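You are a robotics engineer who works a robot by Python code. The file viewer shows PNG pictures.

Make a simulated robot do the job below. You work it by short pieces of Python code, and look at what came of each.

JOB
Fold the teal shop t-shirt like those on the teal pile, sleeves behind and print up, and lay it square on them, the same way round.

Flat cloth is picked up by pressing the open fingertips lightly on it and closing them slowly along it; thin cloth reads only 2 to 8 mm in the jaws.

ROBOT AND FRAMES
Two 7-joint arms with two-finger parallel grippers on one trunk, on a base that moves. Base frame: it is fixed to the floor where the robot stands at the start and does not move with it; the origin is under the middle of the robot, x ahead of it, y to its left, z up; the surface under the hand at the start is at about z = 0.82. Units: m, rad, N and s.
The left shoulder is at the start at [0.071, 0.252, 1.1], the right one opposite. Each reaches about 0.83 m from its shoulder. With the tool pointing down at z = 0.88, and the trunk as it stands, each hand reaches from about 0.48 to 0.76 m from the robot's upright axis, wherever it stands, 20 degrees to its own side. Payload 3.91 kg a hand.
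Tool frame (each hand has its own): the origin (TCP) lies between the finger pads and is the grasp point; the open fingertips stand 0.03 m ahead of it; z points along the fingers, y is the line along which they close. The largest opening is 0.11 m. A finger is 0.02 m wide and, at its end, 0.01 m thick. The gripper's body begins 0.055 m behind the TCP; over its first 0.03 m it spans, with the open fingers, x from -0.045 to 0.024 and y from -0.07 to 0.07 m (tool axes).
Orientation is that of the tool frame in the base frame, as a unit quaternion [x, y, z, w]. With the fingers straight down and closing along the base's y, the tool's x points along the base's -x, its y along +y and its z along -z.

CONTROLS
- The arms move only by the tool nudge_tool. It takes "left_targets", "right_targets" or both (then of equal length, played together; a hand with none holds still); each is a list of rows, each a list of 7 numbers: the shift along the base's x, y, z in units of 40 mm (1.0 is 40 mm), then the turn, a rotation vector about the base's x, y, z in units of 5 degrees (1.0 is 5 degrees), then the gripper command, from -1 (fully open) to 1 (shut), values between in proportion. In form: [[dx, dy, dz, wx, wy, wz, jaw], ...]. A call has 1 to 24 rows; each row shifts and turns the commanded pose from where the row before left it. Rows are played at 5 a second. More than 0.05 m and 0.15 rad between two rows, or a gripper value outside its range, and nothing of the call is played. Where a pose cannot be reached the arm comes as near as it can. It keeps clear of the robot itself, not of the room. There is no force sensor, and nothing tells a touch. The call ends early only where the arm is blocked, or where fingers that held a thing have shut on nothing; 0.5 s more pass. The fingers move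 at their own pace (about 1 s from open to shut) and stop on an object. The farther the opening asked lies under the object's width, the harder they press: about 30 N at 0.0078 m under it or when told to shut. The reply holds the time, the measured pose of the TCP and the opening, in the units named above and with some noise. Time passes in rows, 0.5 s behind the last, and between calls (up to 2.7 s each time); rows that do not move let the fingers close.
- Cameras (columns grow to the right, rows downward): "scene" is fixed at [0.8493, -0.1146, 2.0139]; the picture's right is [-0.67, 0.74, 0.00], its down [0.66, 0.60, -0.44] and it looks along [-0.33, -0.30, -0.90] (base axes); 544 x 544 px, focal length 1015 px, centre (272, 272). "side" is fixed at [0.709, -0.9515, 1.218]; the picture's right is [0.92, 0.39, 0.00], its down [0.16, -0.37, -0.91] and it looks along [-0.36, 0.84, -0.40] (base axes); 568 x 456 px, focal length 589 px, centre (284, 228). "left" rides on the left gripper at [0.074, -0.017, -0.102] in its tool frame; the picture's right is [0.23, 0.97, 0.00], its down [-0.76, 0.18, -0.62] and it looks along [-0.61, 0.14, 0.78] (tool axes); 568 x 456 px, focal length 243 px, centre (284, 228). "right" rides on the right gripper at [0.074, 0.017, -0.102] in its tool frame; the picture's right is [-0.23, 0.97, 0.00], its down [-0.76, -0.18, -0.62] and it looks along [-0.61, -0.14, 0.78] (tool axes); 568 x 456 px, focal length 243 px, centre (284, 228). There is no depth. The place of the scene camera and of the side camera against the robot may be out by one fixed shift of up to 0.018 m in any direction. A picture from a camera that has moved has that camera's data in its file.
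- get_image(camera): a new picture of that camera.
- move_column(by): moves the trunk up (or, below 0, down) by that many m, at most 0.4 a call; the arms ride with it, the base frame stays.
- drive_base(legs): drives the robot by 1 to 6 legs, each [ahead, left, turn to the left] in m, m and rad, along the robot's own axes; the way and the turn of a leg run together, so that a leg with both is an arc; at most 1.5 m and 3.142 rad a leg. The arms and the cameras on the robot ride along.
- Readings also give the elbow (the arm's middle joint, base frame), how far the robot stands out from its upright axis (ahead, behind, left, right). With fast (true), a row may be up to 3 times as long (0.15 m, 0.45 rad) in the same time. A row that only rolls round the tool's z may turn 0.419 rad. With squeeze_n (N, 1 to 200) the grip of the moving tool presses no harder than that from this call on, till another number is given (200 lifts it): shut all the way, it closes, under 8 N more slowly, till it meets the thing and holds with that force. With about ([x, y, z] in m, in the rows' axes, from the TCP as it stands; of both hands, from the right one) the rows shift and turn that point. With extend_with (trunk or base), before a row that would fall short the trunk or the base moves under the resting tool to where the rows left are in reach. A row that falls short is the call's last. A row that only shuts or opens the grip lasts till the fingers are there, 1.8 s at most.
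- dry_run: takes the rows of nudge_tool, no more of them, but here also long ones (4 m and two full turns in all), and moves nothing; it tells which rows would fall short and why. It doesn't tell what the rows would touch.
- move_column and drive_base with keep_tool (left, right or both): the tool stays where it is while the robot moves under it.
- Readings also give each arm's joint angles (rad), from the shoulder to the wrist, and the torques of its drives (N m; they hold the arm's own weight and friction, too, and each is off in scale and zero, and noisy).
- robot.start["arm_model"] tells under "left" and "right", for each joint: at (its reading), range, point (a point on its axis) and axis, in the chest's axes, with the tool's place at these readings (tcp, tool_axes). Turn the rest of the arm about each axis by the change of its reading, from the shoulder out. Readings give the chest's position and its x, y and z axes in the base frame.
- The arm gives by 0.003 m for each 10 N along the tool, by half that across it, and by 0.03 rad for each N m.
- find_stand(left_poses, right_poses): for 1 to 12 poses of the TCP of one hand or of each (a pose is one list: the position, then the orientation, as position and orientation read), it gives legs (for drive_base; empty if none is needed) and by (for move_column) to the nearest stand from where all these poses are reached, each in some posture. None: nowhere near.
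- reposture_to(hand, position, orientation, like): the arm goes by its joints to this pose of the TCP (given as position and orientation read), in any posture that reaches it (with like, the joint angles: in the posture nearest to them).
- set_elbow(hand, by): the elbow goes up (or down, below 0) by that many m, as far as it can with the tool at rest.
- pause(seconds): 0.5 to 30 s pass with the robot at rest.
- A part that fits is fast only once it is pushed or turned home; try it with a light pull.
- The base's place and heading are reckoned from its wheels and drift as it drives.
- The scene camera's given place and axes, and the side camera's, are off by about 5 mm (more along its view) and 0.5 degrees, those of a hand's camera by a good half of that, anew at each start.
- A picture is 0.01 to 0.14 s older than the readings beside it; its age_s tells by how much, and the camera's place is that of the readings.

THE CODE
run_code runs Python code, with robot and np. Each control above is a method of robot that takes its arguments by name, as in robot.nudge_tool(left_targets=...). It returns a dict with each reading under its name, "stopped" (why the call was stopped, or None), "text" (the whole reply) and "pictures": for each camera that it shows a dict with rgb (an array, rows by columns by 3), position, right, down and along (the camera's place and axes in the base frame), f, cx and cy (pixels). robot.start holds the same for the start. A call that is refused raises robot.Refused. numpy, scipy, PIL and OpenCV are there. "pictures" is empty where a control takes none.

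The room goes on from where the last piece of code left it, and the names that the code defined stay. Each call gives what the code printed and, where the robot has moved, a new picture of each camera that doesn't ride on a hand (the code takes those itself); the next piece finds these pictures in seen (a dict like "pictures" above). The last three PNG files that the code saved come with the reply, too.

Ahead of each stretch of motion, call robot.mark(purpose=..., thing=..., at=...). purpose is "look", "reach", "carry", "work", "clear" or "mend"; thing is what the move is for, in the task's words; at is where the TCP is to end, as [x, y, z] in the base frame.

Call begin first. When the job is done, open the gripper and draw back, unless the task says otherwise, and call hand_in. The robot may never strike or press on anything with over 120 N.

Request:
begin()

```text
The code runs in /workdir/runs/start0.
t: 0.0
left_position: [0.4261, -0.0602, 1.0818]
left_orientation: [0.003, 1.0, -0.003, -0.001]
left_finger_gap: 0.11
left_joint angles: [2.449, 0.059, -1.461, 1.534, -1.213, 1.702, -1.627]
left_joint torques: [15.83, 2.46, 7.72, -1.83, -0.02, 0.01, -0.04]
left_elbow: [0.383, 0.242, 1.22]
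right_position: [0.3077, -0.3897, 1.1116]
right_orientation: [-0.001, 1.0, 0.003, 0.0]
right_finger_gap: 0.11
right_joint angles: [0.864, 2.007, 0.141, 2.217, -0.93, 1.691, -2.503]
right_joint torques: [5.15, 10.28, 5.76, -4.27, 0.06, -0.05, 0.09]
right_elbow: [0.05, -0.5521, 1.2459]
trunk travel left (down, up): [-0.364, 0.15]
robot x, y, heading: [-0.0015, 0.0012, 0.003]
stands out: [0.48, 0.3, 0.32, 0.63]
chest position: [0.0536, 0.0002, 1.1098]
chest axes: [[0.868, 0.0, -0.4965], [0.0, 1.0, 0.0], [0.4965, 0.0, 0.868]]
at 0 s; pictures: scene, side
```

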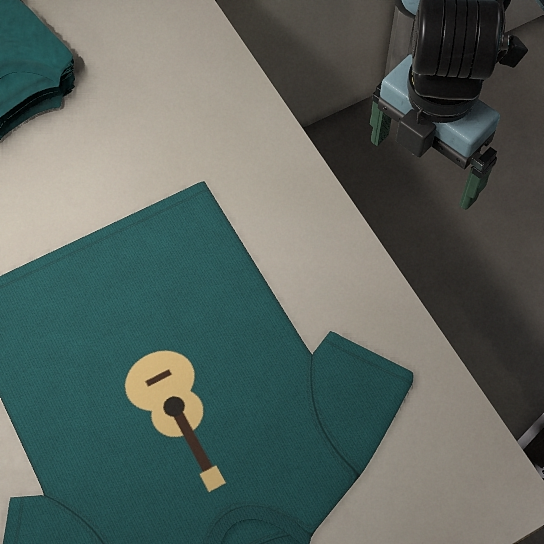

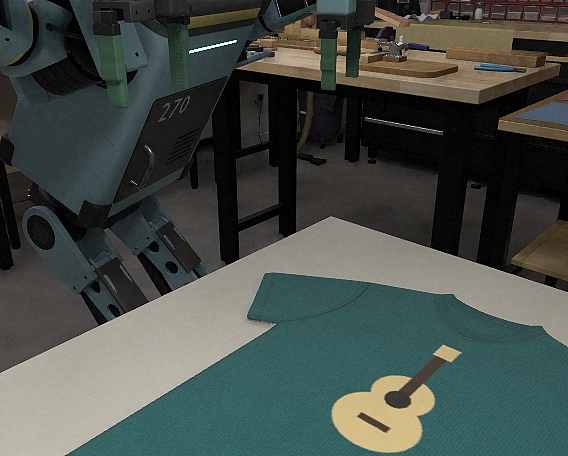

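```python
from PIL import Image
import cv2
print(robot.start.keys())
print({k:v for k,v in robot.start.items() if k not in ('pictures','text')})
pics={}
for c in ['scene','side','left','right']:
    r=robot.get_image(camera=c)
    p=r['pictures'][c]; pics[c]=p
    print(c,{k:v for k,v in p.items() if k!='rgb'})
def save(p,name,s=2):
    im=Image.fromarray(p['rgb'] if isinstance(p,dict) else p)
    im=im.resize((int(im.width*s),int(im.height*s)),Image.LANCZOS); im.save(name)
save(pics['scene'],'scene.png');save(pics['left'],'left.png');save(pics['right'],'right.png')
```

```text
dict_keys(['stopped', 'text', 't', 'left_position', 'left_orientation', 'left_finger_gap', 'left_joint angles', 'left_joint torques', 'left_elbow', 'right_position', 'right_orientation', 'right_finger_gap', 'right_joint angles', 'right_joint torques', 'right_elbow', 'trunk travel left (down, up)', 'robot x, y, heading', 'stands out', 'chest position', 'chest axes', 'pictures', 'arm_model'])
{'stopped': None, 't': 0.0, 'left_position': [0.4261, -0.0602, 1.0818], 'left_orientation': [0.003, 1.0, -0.003, -0.001], 'left_finger_gap': 0.11, 'left_joint angles': [2.449, 0.059, -1.461, 1.534, -1.213, 1.702, -1.627], 'left_joint torques': [15.83, 2.46, 7.72, -1.83, -0.02, 0.01, -0.04], 'left_elbow': [0.383, 0.242, 1.22], 'right_position': [0.3077, -0.3897, 1.1116], 'right_orientation': [-0.001, 1.0, 0.003, 0.0], 'right_finger_gap': 0.11, 'right_joint angles': [0.864, 2.007, 0.141, 2.217, -0.93, 1.691, -2.503], 'right_joint torques': [5.15, 10.28, 5.76, -4.27, 0.06, -0.05, 0.09], 'right_elbow': [0.05, -0.5521, 1.2459], 'trunk travel left (down, up)': [-0.364, 0.15], 'robot x, y, heading': [-0.0015, 0.0012, 0.003], 'stands out': [0.48, 0.3, 0.32, 0.63], 'chest position': [0.0536, 0.0002, 1.1098], 'chest axes':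 [[0.868, 0.0, -0.4965], [0.0, 1.0, 0.0], [0.4965, 0.0, 0.868]], 'arm_model': {'left': {'at': [2.44835, 0.05882, -1.46136, 1.53449, -1.21353, 1.70187, -1.62717], 'range': [[-1.15192, 2.96706], [-0.40143, 2.56563], [-2.56563, 2.56563], [0.03491, 2.51327], [-2.86234, 2.86234], [-2.00713, 2.00713], [-3.00197, 3.00197]], 'point': [[0.02, 0.182, 0.0], [0.02, 0.252, 0.0], [0.0837, 0.2579, 0.0767], [0.2309, 0.2418, 0.259], [0.2478, 0.1474, 0.2959], [0.2429, -0.0593, 0.3257], [0.2701, -0.0596, 0.2779]], 'axis': [[0.0, -1.0, 0.0], [-0.7692, 0.0, 0.639], [-0.6379, -0.0588, -0.7679], [0.7687, -0.1089, -0.6302], [0.0234, 0.9895, -0.1425], [0.8677, 0.0507, 0.4946], [-0.4954, 0.0048, 0.8687]], 'slides': [False, False, False, False, False, False, False], 'tcp': [0.337, -0.0602, 0.1606], 'tool_axes': [[-0.8686, 0.0057, -0.4954], [0.0073, 1.0, -0.0014], [0.4954, -0.0048, -0.8687]]}, 'right': {'at': [0.86359, 2.00643, 0.14067, 2.21587, -0.92974, 1.69157, -2.50333], 'range': [[-1.15192, 2.96706], [-0.40143, 2.56563], [-2.56563, 2.56563], [0.03491, 2.51327], [-2.86234, 2.86234], [-2.00713, 2.00713], [-3.00197, 3.00197]], 'point': [[0.02, -0.182, 0.0], [0.02, -0.252, 0.0], [-0.012, -0.3425, 0.0274], [-0.0704, -0.5519, 0.1163], [-0.0063, -0.5144, 0.1873], [0.1253, -0.3906, 0.2923], [0.1526, -0.3904, 0.2446]], 'axis': [[0.0, -1.0, 0.0], [-0.6497, 0.0, -0.7602], [-0.3208, -0.9066, 0.2742], [-0.7734, 0.4179, 0.4767], [0.6298, 0.5923, 0.5025], [-0.5205, 0.802, -0.293], [0.4965, 0.0051, -0.868]], 'slides': [False, False, False, False, False, False, False], 'tcp': [0.2196, -0.3897, 0.1274], 'tool_axes': [[-0.868, -0.0019, -0.4965], [-0.0041, 1.0, 0.0035], [0.4965, 0.0051, -0.868]]}}}
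scene {'position': array([ 0.8493, -0.1146,  2.0139]), 'right': array([-0.6711,  0.7413,  0.    ]), 'down': array([ 0.6641,  0.6012, -0.4445]), 'along': array([-0.3295, -0.2983, -0.8958]), 'f': 1015.1, 'cx': 272.0, 'cy': 272.0, 'age_s': 0.085}
side {'position': array([ 0.709 , -0.9515,  1.218 ]), 'right': array([0.92  , 0.3919, 0.    ]), 'down': array([ 0.1586, -0.3723, -0.9145]), 'along': array([-0.3584,  0.8413, -0.4046]), 'f': 588.8, 'cx': 284.0, 'cy': 228.0, 'age_s': 0.065}
left {'position': array([ 0.3525, -0.0763,  1.1856]), 'right': array([-0.2222,  0.975 , -0.0047]), 'down': array([0.7642, 0.1772, 0.6202]), 'along': array([ 0.6055,  0.1342, -0.7844]), 'f': 242.7, 'cx': 284.0, 'cy': 228.0, 'age_s': 0.077}
right {'position': array([ 0.2342, -0.3732,  1.2131]), 'right': array([0.2251, 0.9744, 0.0042]), 'down': array([ 0.763 , -0.179 ,  0.6212]), 'along': array([ 0.606 , -0.1367, -0.7837]), 'f': 242.7, 'cx': 284.0, 'cy': 228.0, 'age_s': 0.091}
at 0 s; pictures: scene.png, left.png, right.png
```

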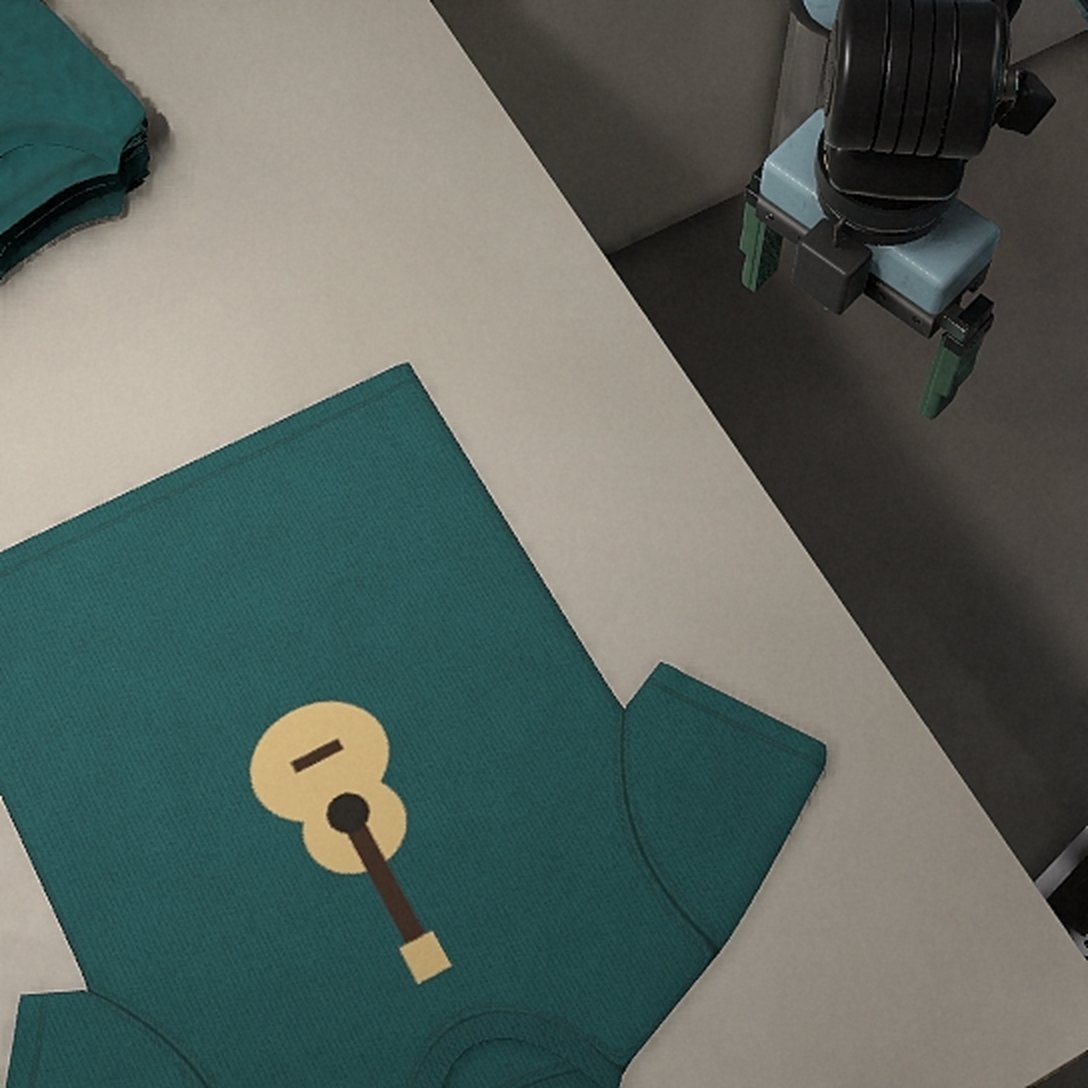

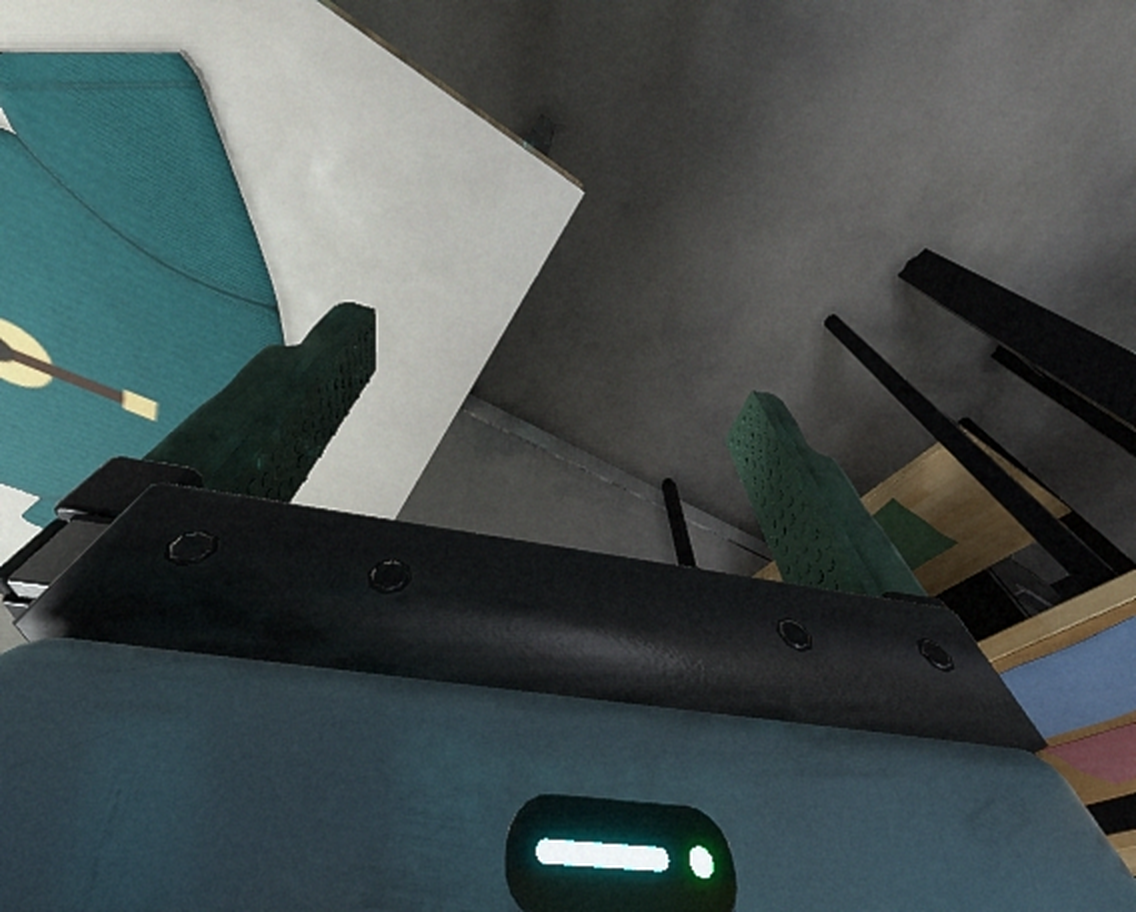

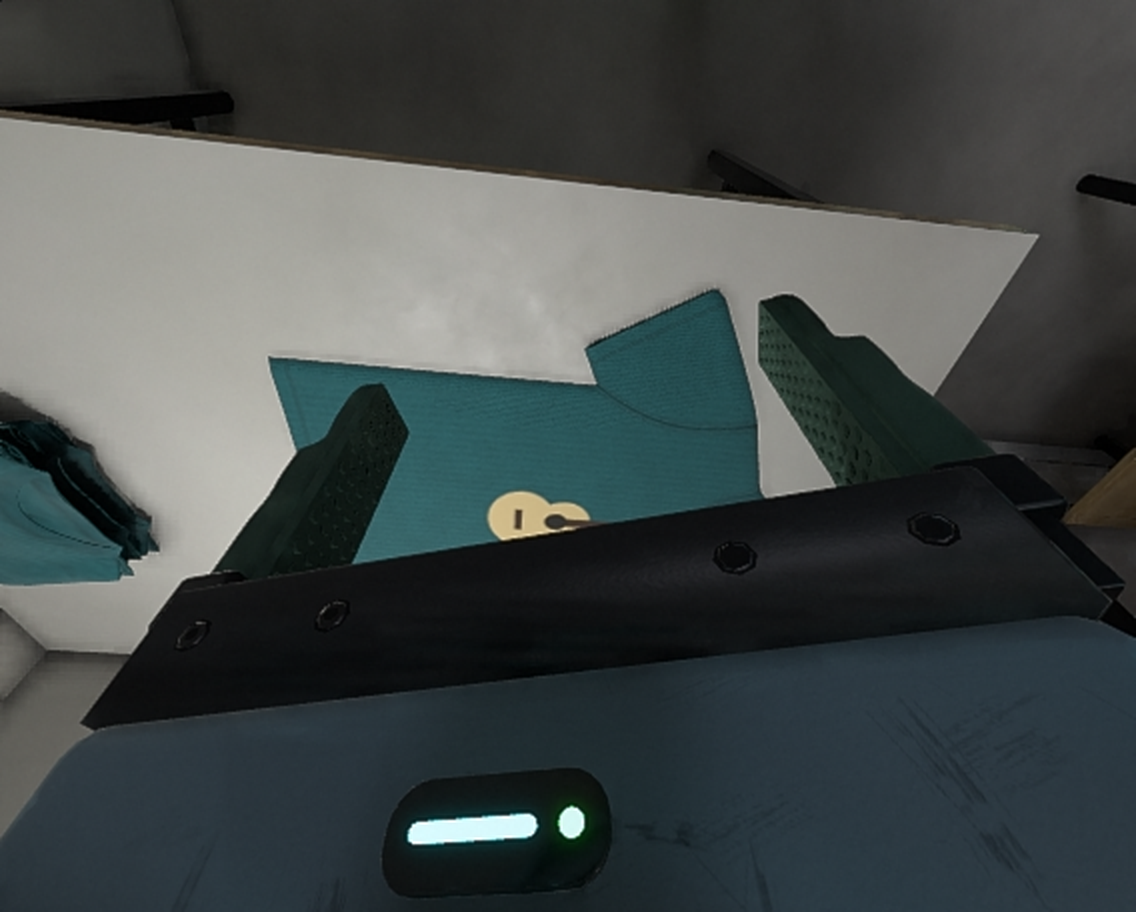

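```python
def proj(p,P):
    P=np.asarray(P,float); d=P-p['position']
    z=d@p['along']; return np.stack([p['cx']+p['f']*(d@p['right'])/z, p['cy']+p['f']*(d@p['down'])/z],-1), z
def ray(p,u,v):
    d=p['along']+p['right']*(u-p['cx'])/p['f']+p['down']*(v-p['cy'])/p['f']; return d/np.linalg.norm(d)
def bp(p,u,v,z=0.82):
    d=ray(p,u,v); t=(z-p['position'][2])/d[2]; return p['position']+t*d
def topview(p,z=0.82,xr=(0.0,1.2),yr=(-1.3,0.3),res=0.0015,grid=True):
    # picture up = +x, picture left = +y
    xs=np.arange(xr[1],xr[0],-res); ys=np.arange(yr[1],yr[0],-res)
    X,Y=np.meshgrid(xs,ys,indexing='ij')
    uv,zz=proj(p,np.stack([X,Y,np.full_like(X,z)],-1))
    uv[zz<=0]=-10
    im=cv2.remap(p['rgb'],uv[...,0].astype(np.float32),uv[...,1].astype(np.float32),cv2.INTER_CUBIC)
    if grid:
        im=im.copy()
        for x in np.arange(np.ceil(xr[0]*10)/10,xr[1],0.1):
            r=int(round((xr[1]-x)/res)); 
            ov=im.copy(); cv2.line(ov,(0,r),(im.shape[1],r),(255,255,0),1); im=cv2.addWeighted(ov,0.3,im,0.7,0); cv2.putText(im,'%.1f'%x,(2,r-2),0,0.45,(255,60,60),1)
        for y in np.arange(np.ceil(yr[0]*10)/10,yr[1],0.1):
            c=int(round((yr[1]-y)/res)); ov=im.copy(); cv2.line(ov,(c,0),(c,im.shape[0]),(255,255,0),1); im=cv2.addWeighted(ov,0.3,im,0.7,0); cv2.putText(im,'%.1f'%y,(c+2,14),0,0.45,(255,60,60),1)
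    return im
Image.fromarray(topview(pics['scene'])).save('t1.png')
Image.fromarray(topview(pics['side'])).save('t2.png')
Image.fromarray(topview(pics['right'])).save('t3.png')
```

```text
at 0 s; pictures: t1.png, t2.png, t3.png
```

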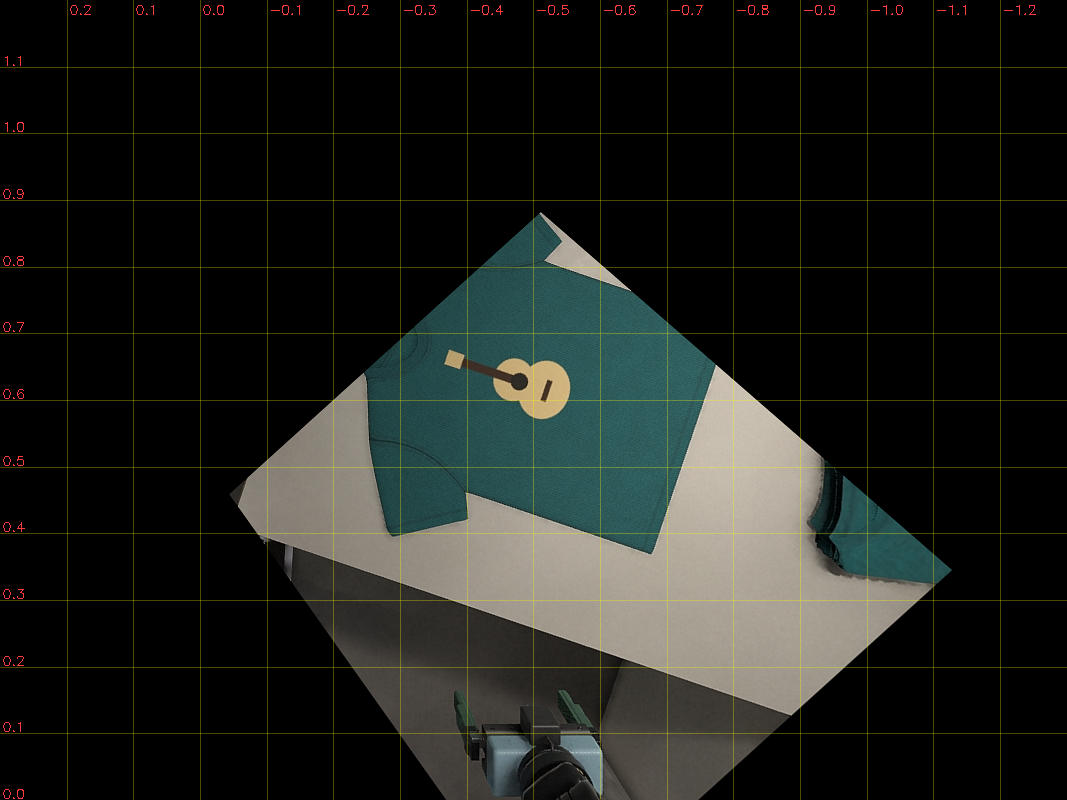

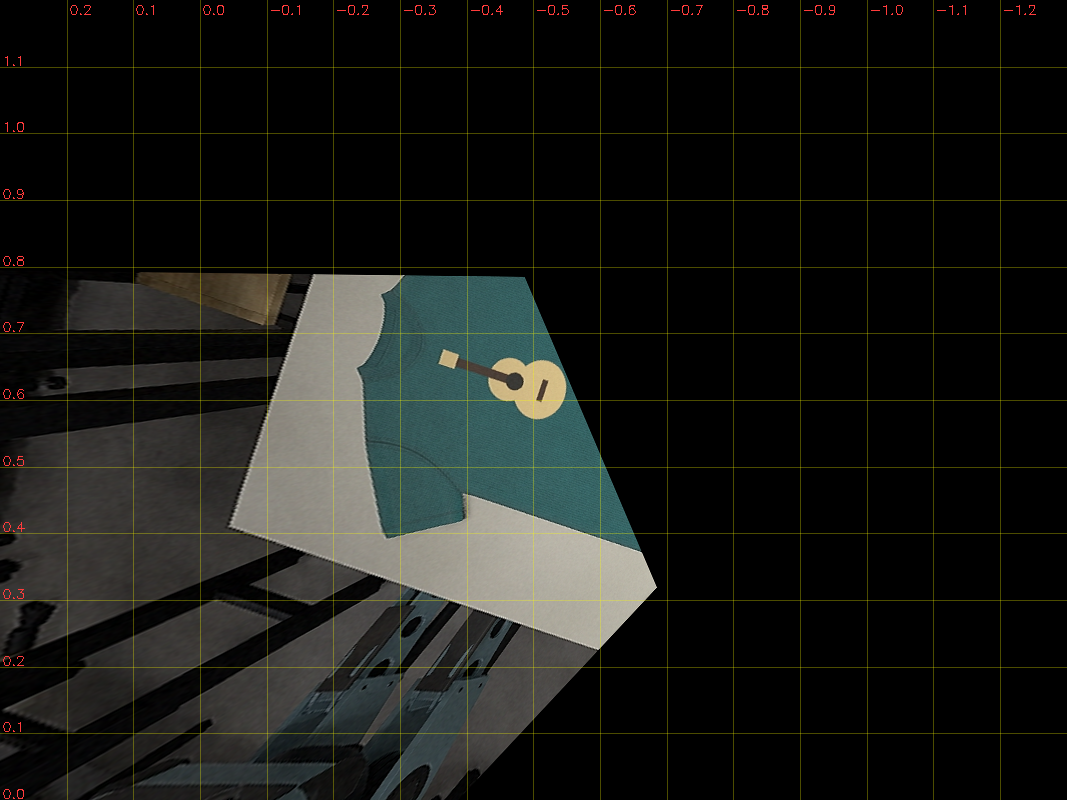

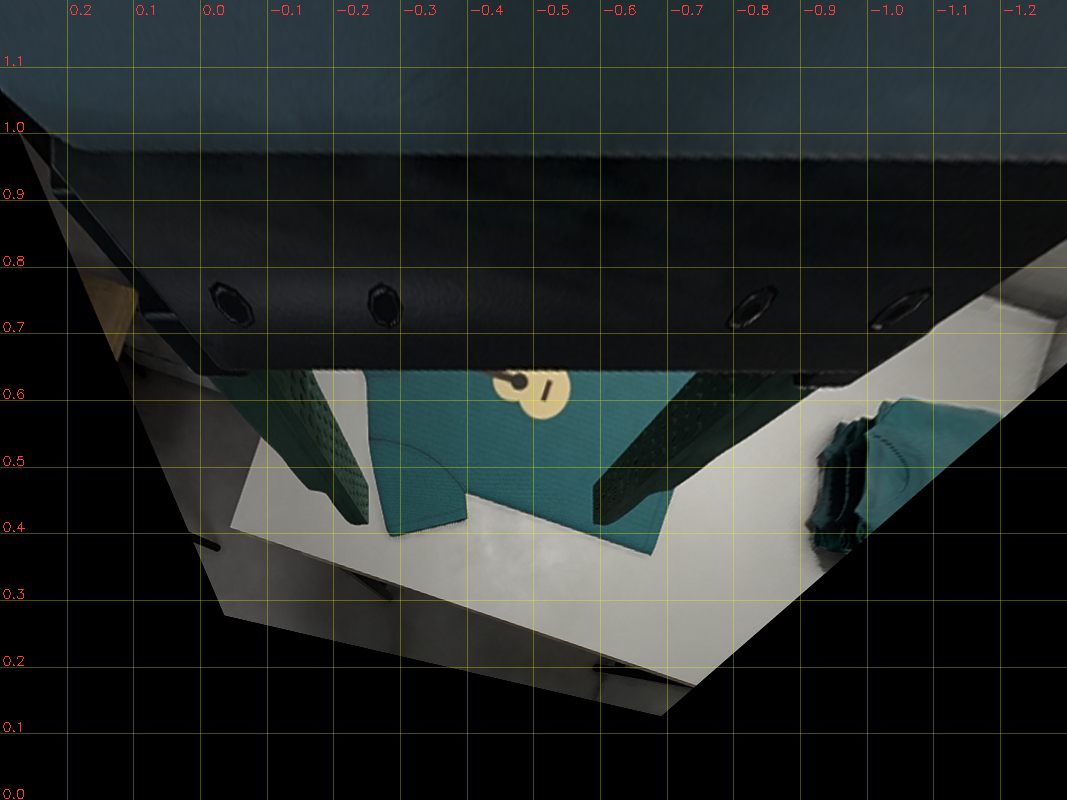

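```python
def crop(p,box,s=5,gain=1.0):
    a=p['rgb'] if isinstance(p,dict) else p
    a=np.clip(a.astype(float)*gain,0,255).astype(np.uint8)
    im=Image.fromarray(a).crop(box); return im.resize((int(im.width*s),int(im.height*s)),Image.BICUBIC)
def avg(c,n=6):
    ps=[robot.get_image(camera=c)['pictures'][c] for i in range(n)]
    p=dict(ps[-1]); p['rgb']=np.mean([q['rgb'] for q in ps],0).round().astype(np.uint8)
    for k in ['position','right','down','along']: p[k]=np.mean([q[k] for q in ps],0)
    return p
P0={c:avg(c) for c in ['scene','side','left','right']}
crop(P0['side'],(230,250,568,400),4,1.6).save('a.png')
crop(P0['scene'],(0,0,130,160),6,1.8).save('b.png')
crop(P0['right'],(0,180,120,320),7,1.6).save('c.png')
```

```text
at 0 s; pictures: a.png, b.png, c.png
```

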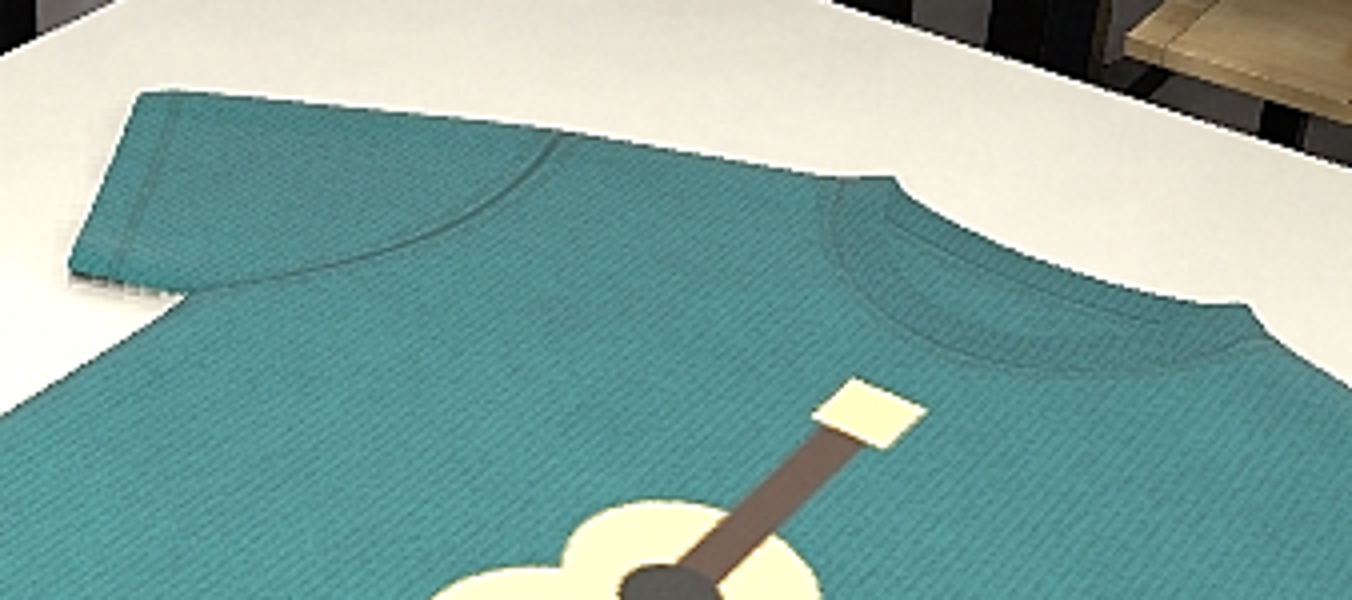

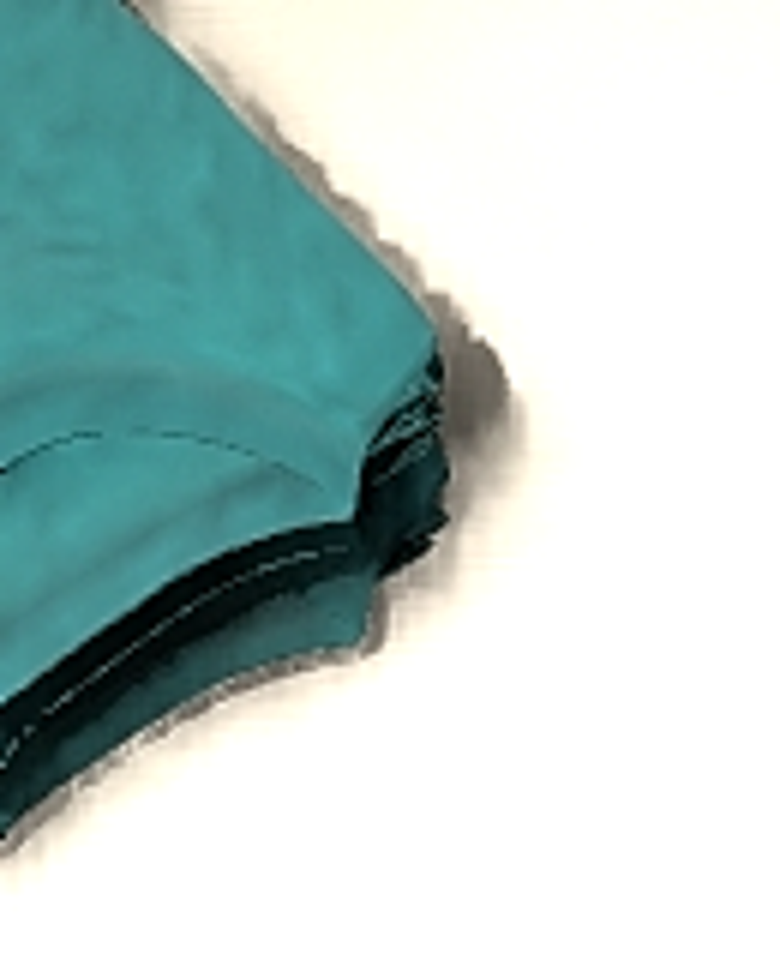

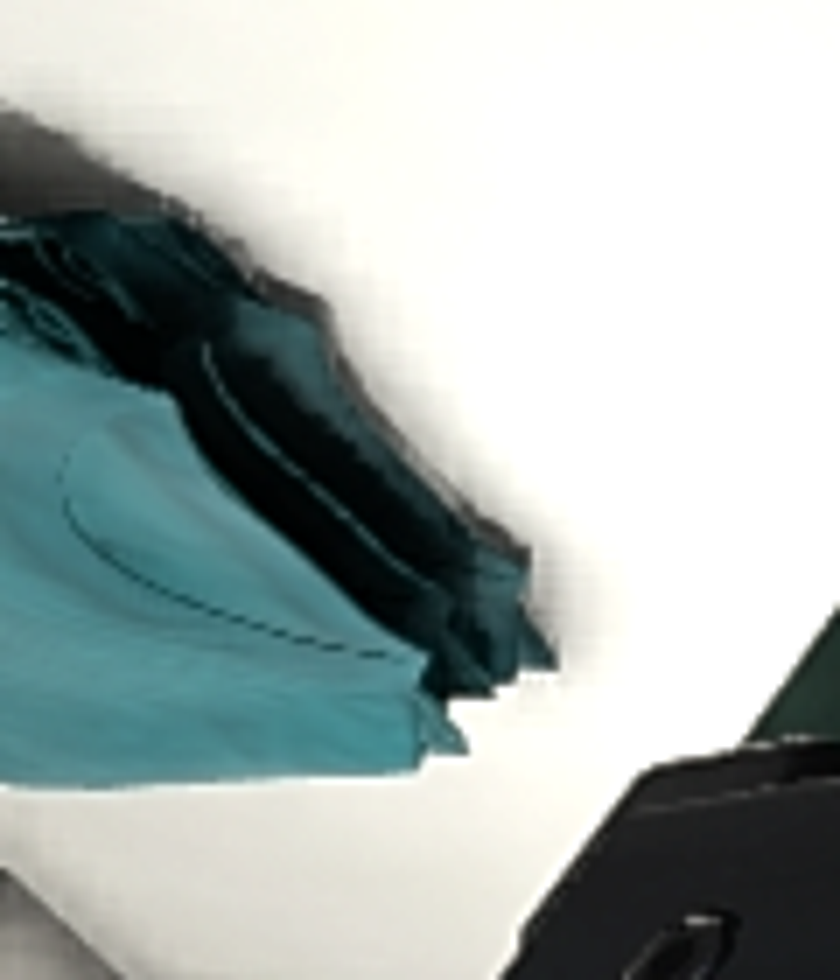

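```python
from scipy.spatial.transform import Rotation as R
def tealmask(rgb):
    a=rgb.astype(int); return ((a[...,1]-a[...,0]>18)&(a[...,2]-a[...,0]>12))
sc=P0['scene']
pts={'hem_near':(204,181.3),'armpit_near':(312,355),'cuff_low':(331,331),'cuff_top':(413,373),'shoulder_near':(360,475),'armpit_far':(44,495.5),'cuff_far_low':(10.5,497.5),'hem_pt':(0,275.5),'far_side':(0,398),'edge1':(215,0),'edge2':(543,479)}
W={k:bp(sc,*v) for k,v in pts.items()}
for k,v in W.items(): print(k,v.round(4))
for a,b in [('hem_near','armpit_near'),('far_side','armpit_far'),('edge1','edge2'),('hem_near','hem_pt'),('armpit_near','armpit_far')]:
    d=W[b]-W[a]; print(a,b,np.degrees(np.arctan2(d[1],d[0])).round(2),np.linalg.norm(d).round(4))
# triangulate table height with several cameras
def tri(obs):
    A=np.zeros((3,3));b=np.zeros(3)
    for p,u,v in obs:
        d=ray(p,u,v);M=np.eye(3)-np.outer(d,d);A+=M;b+=M@p['position']
    X=np.linalg.solve(A,b); return X,[ (proj(p,X)[0]-[u,v]).round(1) for p,u,v in obs]
print('cuff top',tri([(P0['scene'],413,373),(P0['right'],358.5,144.5),(P0['left'],91,25.5),(P0['side'],264.5,273)]))
print('cuff top hands',tri([(P0['right'],358.5,144.5),(P0['left'],91,25.5)]))
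print('table corner',tri([(P0['right'],519.5,117.5),(P0['left'],292,96),(P0['side'],332,216.5)]))
print('hem',tri([(P0['right'],134.5,178.5),(P0['scene'],204,181.3)]))
for u,v in [(40,230),(130,315),(205,275),(95,215),(170,190)]:
    d=ray(P0['side'],u,v)
    for y in (-0.1,0.1):
        t=(y-P0['side']['position'][1])/d[1]; print((u,v),(P0['side']['position']+t*d).round(2))
```

```text
hem_near [ 0.3697 -0.6748  0.82  ]
armpit_near [ 0.463  -0.3963  0.82  ]
cuff_low [ 0.4219 -0.3999  0.82  ]
cuff_top [ 0.3963 -0.2867  0.82  ]
shoulder_near [ 0.5403 -0.2526  0.82  ]
armpit_far [ 0.8102 -0.514   0.82  ]
cuff_far_low [ 0.8384 -0.5416  0.82  ]
hem_pt [ 0.6532 -0.773   0.82  ]
far_side [ 0.7649 -0.6448  0.82  ]
edge1 [ 0.1272 -0.8847  0.82  ]
edge2 [ 0.3976 -0.0877  0.82  ]
hem_near armpit_near 71.49 0.2937
far_side armpit_far 70.89 0.1384
edge1 edge2 71.26 0.8416
hem_near hem_pt -19.11 0.3
armpit_near armpit_far -18.73 0.3667
cuff top (array([ 0.39540391, -0.28854245,  0.82606201]), [array([-0.1, -3.2]), array([-1.5,  0.9]), array([6.5, 4.7]), array([-0.9, -1. ])])
cuff top hands (array([ 0.39094723, -0.28853499,  0.83596453]), [array([-0.1,  0.4]), array([ 0.1, -0.5])])
table corner (array([ 0.41201917, -0.04992147,  0.82256362]), [array([-3.5,  2.3]), array([2.6, 1.1]), array([-2. , -0.6])])
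hem (array([ 0.36898286, -0.67572917,  0.81843384]), [array([0.1, 0. ]), array([-0.1, -0.1])])
(40, 230) [-0.22 -0.1   0.71]
(40, 230) [-0.44  0.1   0.59]
(130, 315) [-0.01 -0.1   0.55]
(130, 315) [-0.18  0.1   0.39]
(205, 275) [ 0.18 -0.1   0.68]
(205, 275) [0.06 0.1  0.56]
(95, 215) [-0.06 -0.1   0.77]
(95, 215) [-0.25  0.1   0.66]
(170, 190) [ 0.12 -0.1   0.85]
(170, 190) [-0.02  0.1   0.76]
at 0 s; pictures: none, as the robot has not moved
```

```python
H=np.radians(-18.75)
RT=R.from_euler('z',H); MT=RT.as_matrix()
def T2B(P): return np.asarray(P,float)@MT.T
def B2T(P): return np.asarray(P,float)@MT
for k,v in W.items(): print(k,B2T(v).round(4))
print('feet',B2T(bp(P0['right'],115,51,0)).round(2),B2T(bp(P0['right'],356,78,0)).round(2),B2T(bp(P0['right'],540,92,0)).round(2))
DOWN=R.from_quat([0,1,0,0])
def ori(yaw=0,tx=0,ty=0):
    # yaw about z (deg, table frame), then tilt about table X and table Y (deg)
    return RT*R.from_rotvec(np.radians([tx,ty,0]))*R.from_euler('z',np.radians(yaw))*DOWN
def pose(P,o): return list(T2B(P))+list(o.as_quat())
for yl,yr in [(-90,90),(90,-90)]:
    r=robot.find_stand(left_poses=[pose([0.865,-0.07,0.85],ori(yl)),pose([0.635,-0.07,0.85],ori(yl)),pose([0.68,-0.07,1.05],ori(yl))],right_poses=[pose([0.865,-0.5,0.85],ori(yr)),pose([0.635,-0.5,0.85],ori(yr)),pose([0.68,-0.5,1.05],ori(yr))])
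    print({k:v for k,v in r.items() if k in('legs','by','text')})
```

```text
hem_near [ 0.567  -0.5201  0.82  ]
armpit_near [ 0.5658 -0.2264  0.82  ]
cuff_low [ 0.5281 -0.2431  0.82  ]
cuff_top [ 0.4675 -0.1441  0.82  ]
shoulder_near [ 0.5928 -0.0655  0.82  ]
armpit_far [ 0.9324 -0.2263  0.82  ]
cuff_far_low [ 0.968  -0.2434  0.82  ]
hem_pt [ 0.867 -0.522  0.82 ]
far_side [ 0.9315 -0.3647  0.82  ]
edge1 [ 0.4048 -0.7969  0.82  ]
edge2 [0.4047 0.0447 0.82  ]
feet [ 0.46 -0.95  0.  ] [0.45 0.05 0.  ] [0.42 0.88 0.  ]
{'text': 'legs: [[0.15, -0.45, 0.0], [0.0, 0.0, -0.262]]\nby: -0.1', 'legs': [[0.15, -0.45, 0.0], [0.0, 0.0, -0.262]], 'by': -0.1}
{'text': 'legs: [[0.225, -0.45, 0.0], [0.0, 0.0, -0.262]]\nby: 0.1', 'legs': [[0.225, -0.45, 0.0], [0.0, 0.0, -0.262]], 'by': 0.1}
at 0 s; pictures: scene, side
```

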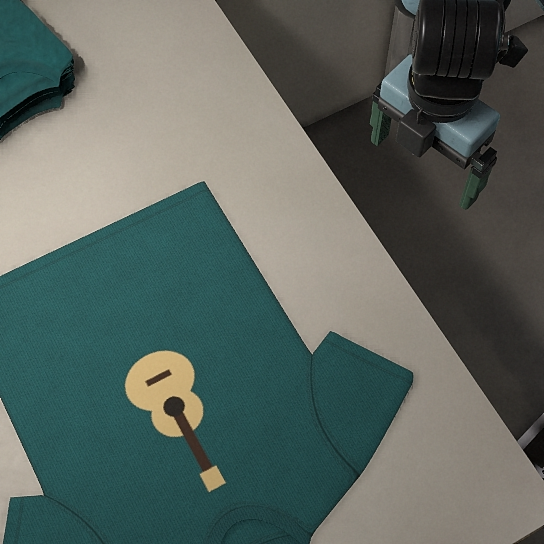

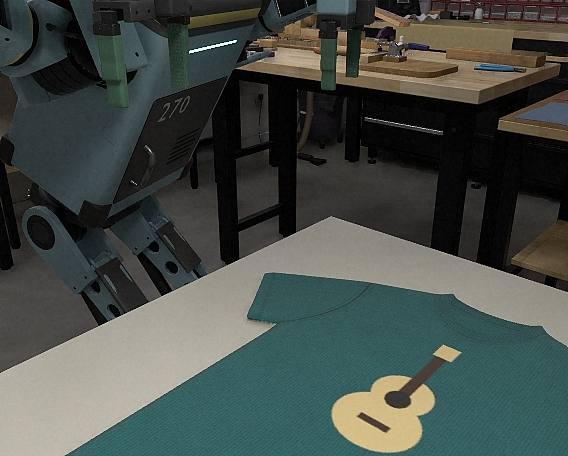

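```python
def g(im,k=2.2): return np.clip(im.astype(float)*k,0,255).astype(np.uint8)
a=topview(P0['right'],z=0.15,xr=(-0.3,0.8),yr=(-1.4,0.6),res=0.002)
b=topview(P0['left'],z=0.15,xr=(-0.3,0.8),yr=(-1.4,0.6),res=0.002)
Image.fromarray(np.vstack([g(a),g(b,1.6)])).save('a.png')
crop(P0['side'],(0,0,330,400),3,2.5).save('b.png')
AM=robot.start['arm_model']
def fk(side,q):
    m=AM[side]; Rm=np.eye(3); t=np.zeros(3); pts=[]
    for i in range(7):
        p=np.array(m['point'][i]); ax=np.array(m['axis'][i]); ax/=np.linalg.norm(ax)
        pts.append(Rm@p+t)
        Ri=R.from_rotvec(ax*(q[i]-m['at'][i])).as_matrix()
        t=Rm@(p-Ri@p)+t; Rm=Rm@Ri
    return Rm@np.array(m['tcp'])+t, Rm@np.array(m['tool_axes']).T, pts
for s in ['left','right']:
    p,Ro,pts=fk(s,AM[s]['at']); C=np.array(robot.start['chest axes']).T; c=np.array(robot.start['chest position'])
    print(C@p+c,(C@Ro).round(2).tolist(),[(C@x+c).round(3).tolist() for x in pts])
```

```text
[ 0.4258539 -0.06       1.0818803] [[-1.0, 0.01, -0.0], [0.01, 1.0, -0.0], [0.0, -0.0, -1.0]] [[0.071, 0.182, 1.1], [0.071, 0.252, 1.1], [0.164, 0.258, 1.135], [0.383, 0.242, 1.22], [0.416, 0.148, 1.244], [0.426, -0.059, 1.272], [0.426, -0.059, 1.217]]
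[ 0.3074669 -0.3895     1.1113518] [[-1.0, -0.0, 0.0], [-0.0, 1.0, 0.01], [0.0, 0.01, -1.0]] [[0.071, -0.182, 1.1], [0.071, -0.252, 1.1], [0.057, -0.342, 1.14], [0.05, -0.552, 1.246], [0.141, -0.514, 1.276], [0.307, -0.39, 1.301], [0.308, -0.39, 1.246]]
at 0 s; pictures: a.png, b.png
```

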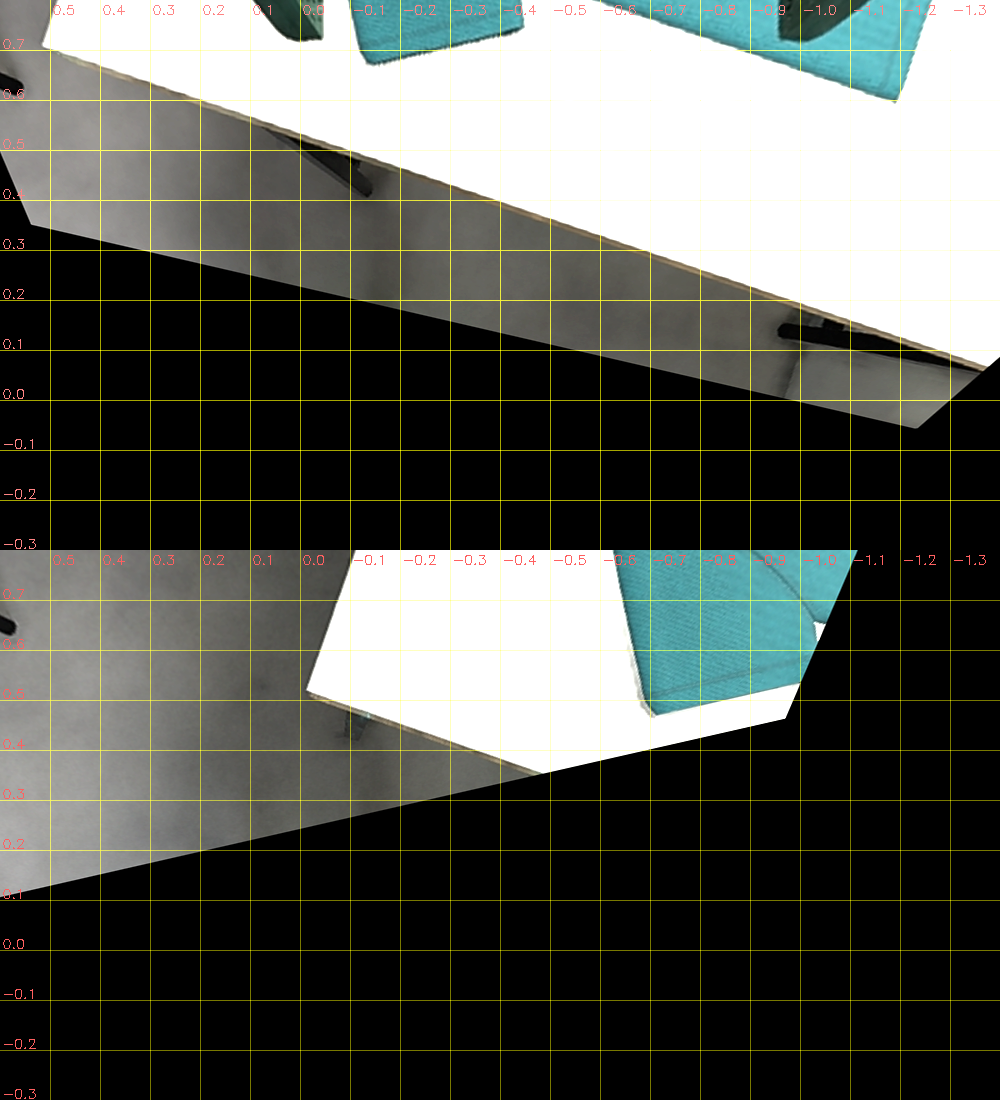

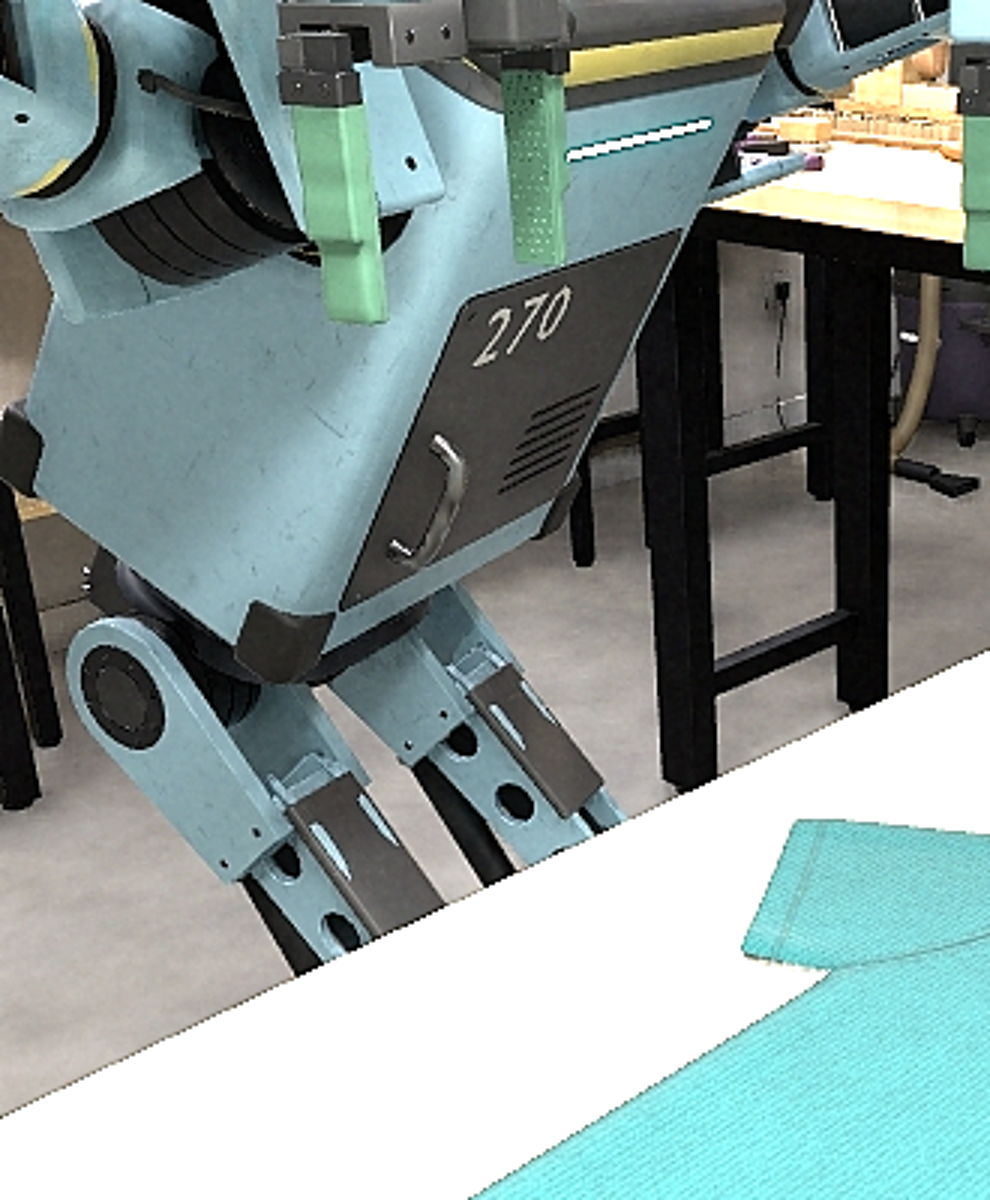

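```python
crop(P0['scene'],(200,0,544,300),3,2.6).save('a.png')
crop(P0['right'],(0,0,568,380),2,2.6).save('b.png')
for u,v in [(303,125),(372,99)]: print(B2T(bp(P0['scene'],u,v,0)).round(3))
for u,v in [(86,0),(97,45),(24,326),(0,305),(0,350),(60,327)]: print(B2T(bp(P0['right'],u,v,0)).round(3),B2T(bp(P0['right'],u,v,0.82)).round(3))
```

```text
[ 0.1   -1.015  0.   ]
[-0.083 -0.999  0.   ]
[ 0.312 -1.002  0.   ] [ 0.332 -0.513  0.82 ]
[ 0.445 -1.011  0.   ] [ 0.375 -0.516  0.82 ]
[ 2.689 -2.468  0.   ] [ 1.102 -0.988  0.82 ]
[ 2.356 -2.483  0.   ] [ 0.995 -0.992  0.82 ]
[ 3.212 -2.98   0.   ] [ 1.272 -1.154  0.82 ]
[ 2.677 -2.145  0.   ] [ 1.098 -0.883  0.82 ]
at 0 s; pictures: a.png, b.png
```

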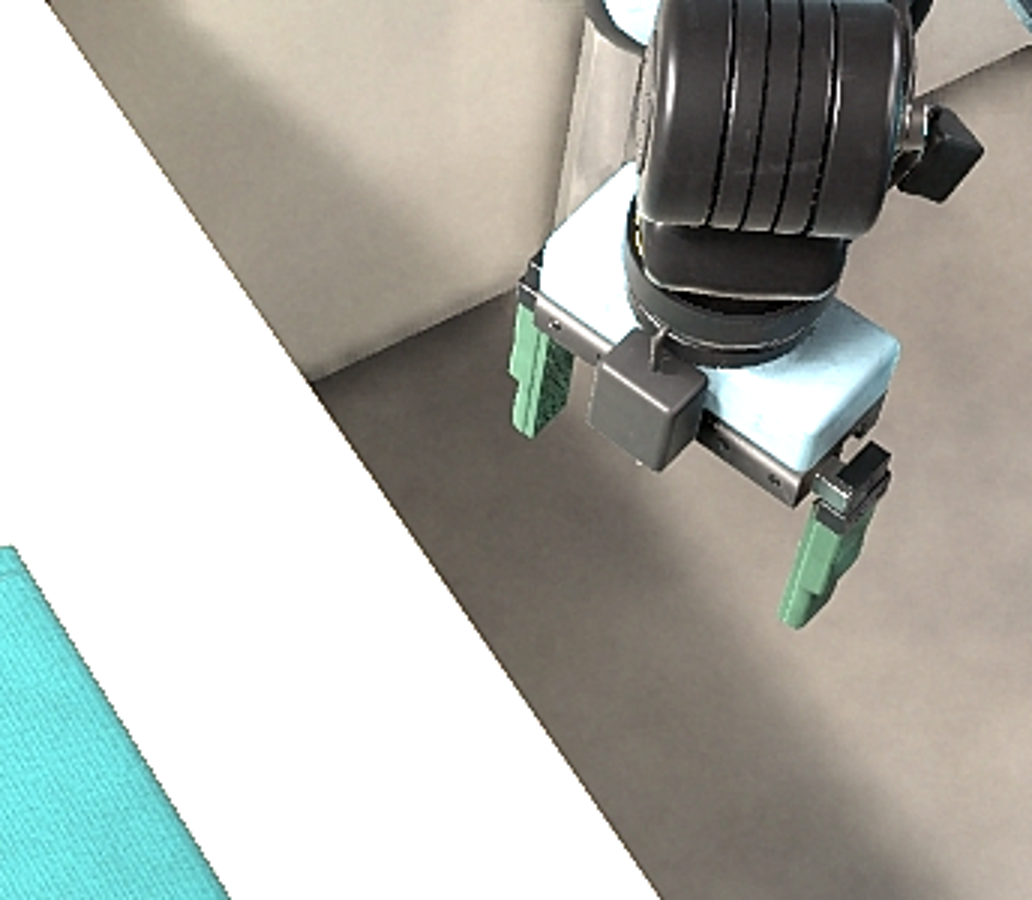

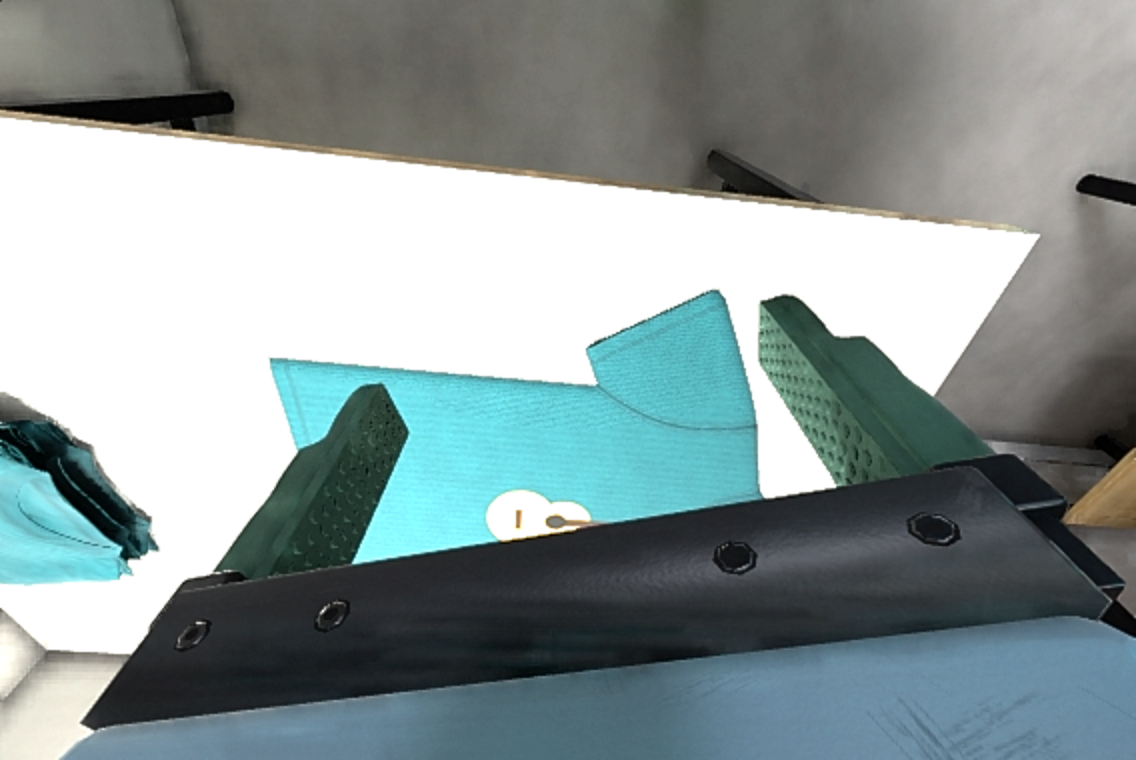

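```python
X,e=tri([(P0['scene'],58.7-.5,86.3-.5),(P0['right'],25-.5,236.4-.5)]); print('collar near',B2T(X).round(4),e); zp=X[2]
for n,(u,v) in dict(neck=(60,71.7),corner=(72.8,55.8),side=(19.7,0),colmid=(0,118)).items(): print(n,B2T(bp(P0['scene'],u,v,zp)).round(4))
for n,(u,v) in dict(collar_far=(61.4,274.3),corner_far=(60,290),far_side=(0,292),neckfront=(9.5,254)).items(): print(n,B2T(bp(P0['right'],u,v,zp)).round(4))
def tview(p,z=0.82,xr=(0.38,1.15),yr=(-1.1,0.15),res=0.001,grid=0.05,gain=1.3):
    xs=np.arange(xr[1],xr[0],-res); ys=np.arange(yr[1],yr[0],-res)
    X,Y=np.meshgrid(xs,ys,indexing='ij')
    uv,zz=proj(p,T2B(np.stack([X,Y,np.full_like(X,z)],-1)))
    uv[zz<=0]=-10
    im=cv2.remap(p['rgb'],uv[...,0].astype(np.float32),uv[...,1].astype(np.float32),cv2.INTER_CUBIC)
    im=g(im,gain)
    if grid:
        ov=im.copy()
        gx=np.arange(np.ceil(xr[0]/grid)*grid,xr[1],grid); gy=np.arange(np.ceil(yr[0]/grid)*grid,yr[1],grid)
        for x in gx: r=int(round((xr[1]-x)/res)); cv2.line(ov,(0,r),(im.shape[1],r),(255,255,0),1)
        for y in gy: c=int(round((yr[1]-y)/res)); cv2.line(ov,(c,0),(c,im.shape[0]),(255,255,0),1)
        im=cv2.addWeighted(ov,0.25,im,0.75,0)
        for x in gx: r=int(round((xr[1]-x)/res)); cv2.putText(im,'%.2f'%x,(2,r-2),0,0.4,(255,40,40),1)
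        for y in gy: c=int(round((yr[1]-y)/res)); cv2.putText(im,'%.2f'%y,(c+1,12),0,0.38,(255,40,40),1)
    return im
Image.fromarray(tview(P0['scene'])).save('a.png')
Image.fromarray(np.hstack([tview(P0[c],z=zp,xr=(0.5,1.0),yr=(-1.05,-0.65),res=0.0007) for c in ('scene','right')])).save('b.png')
```

```text
collar near [ 0.6829 -0.7314  0.8638] [array([0. , 0.1]), array([-0.1,  0. ])]
neck [ 0.6709 -0.7526  0.8638]
corner [ 0.6438 -0.7694  0.8638]
side [ 0.6698 -0.9001  0.8638]
colmid [ 0.7743 -0.7205  0.8638]
collar_far [ 0.7898 -0.7129  0.8638]
corner_far [ 0.8468 -0.7411  0.8638]
far_side [ 0.8675 -0.8813  0.8638]
neckfront [ 0.7358 -0.7871  0.8638]
at 0 s; pictures: a.png, b.png
```

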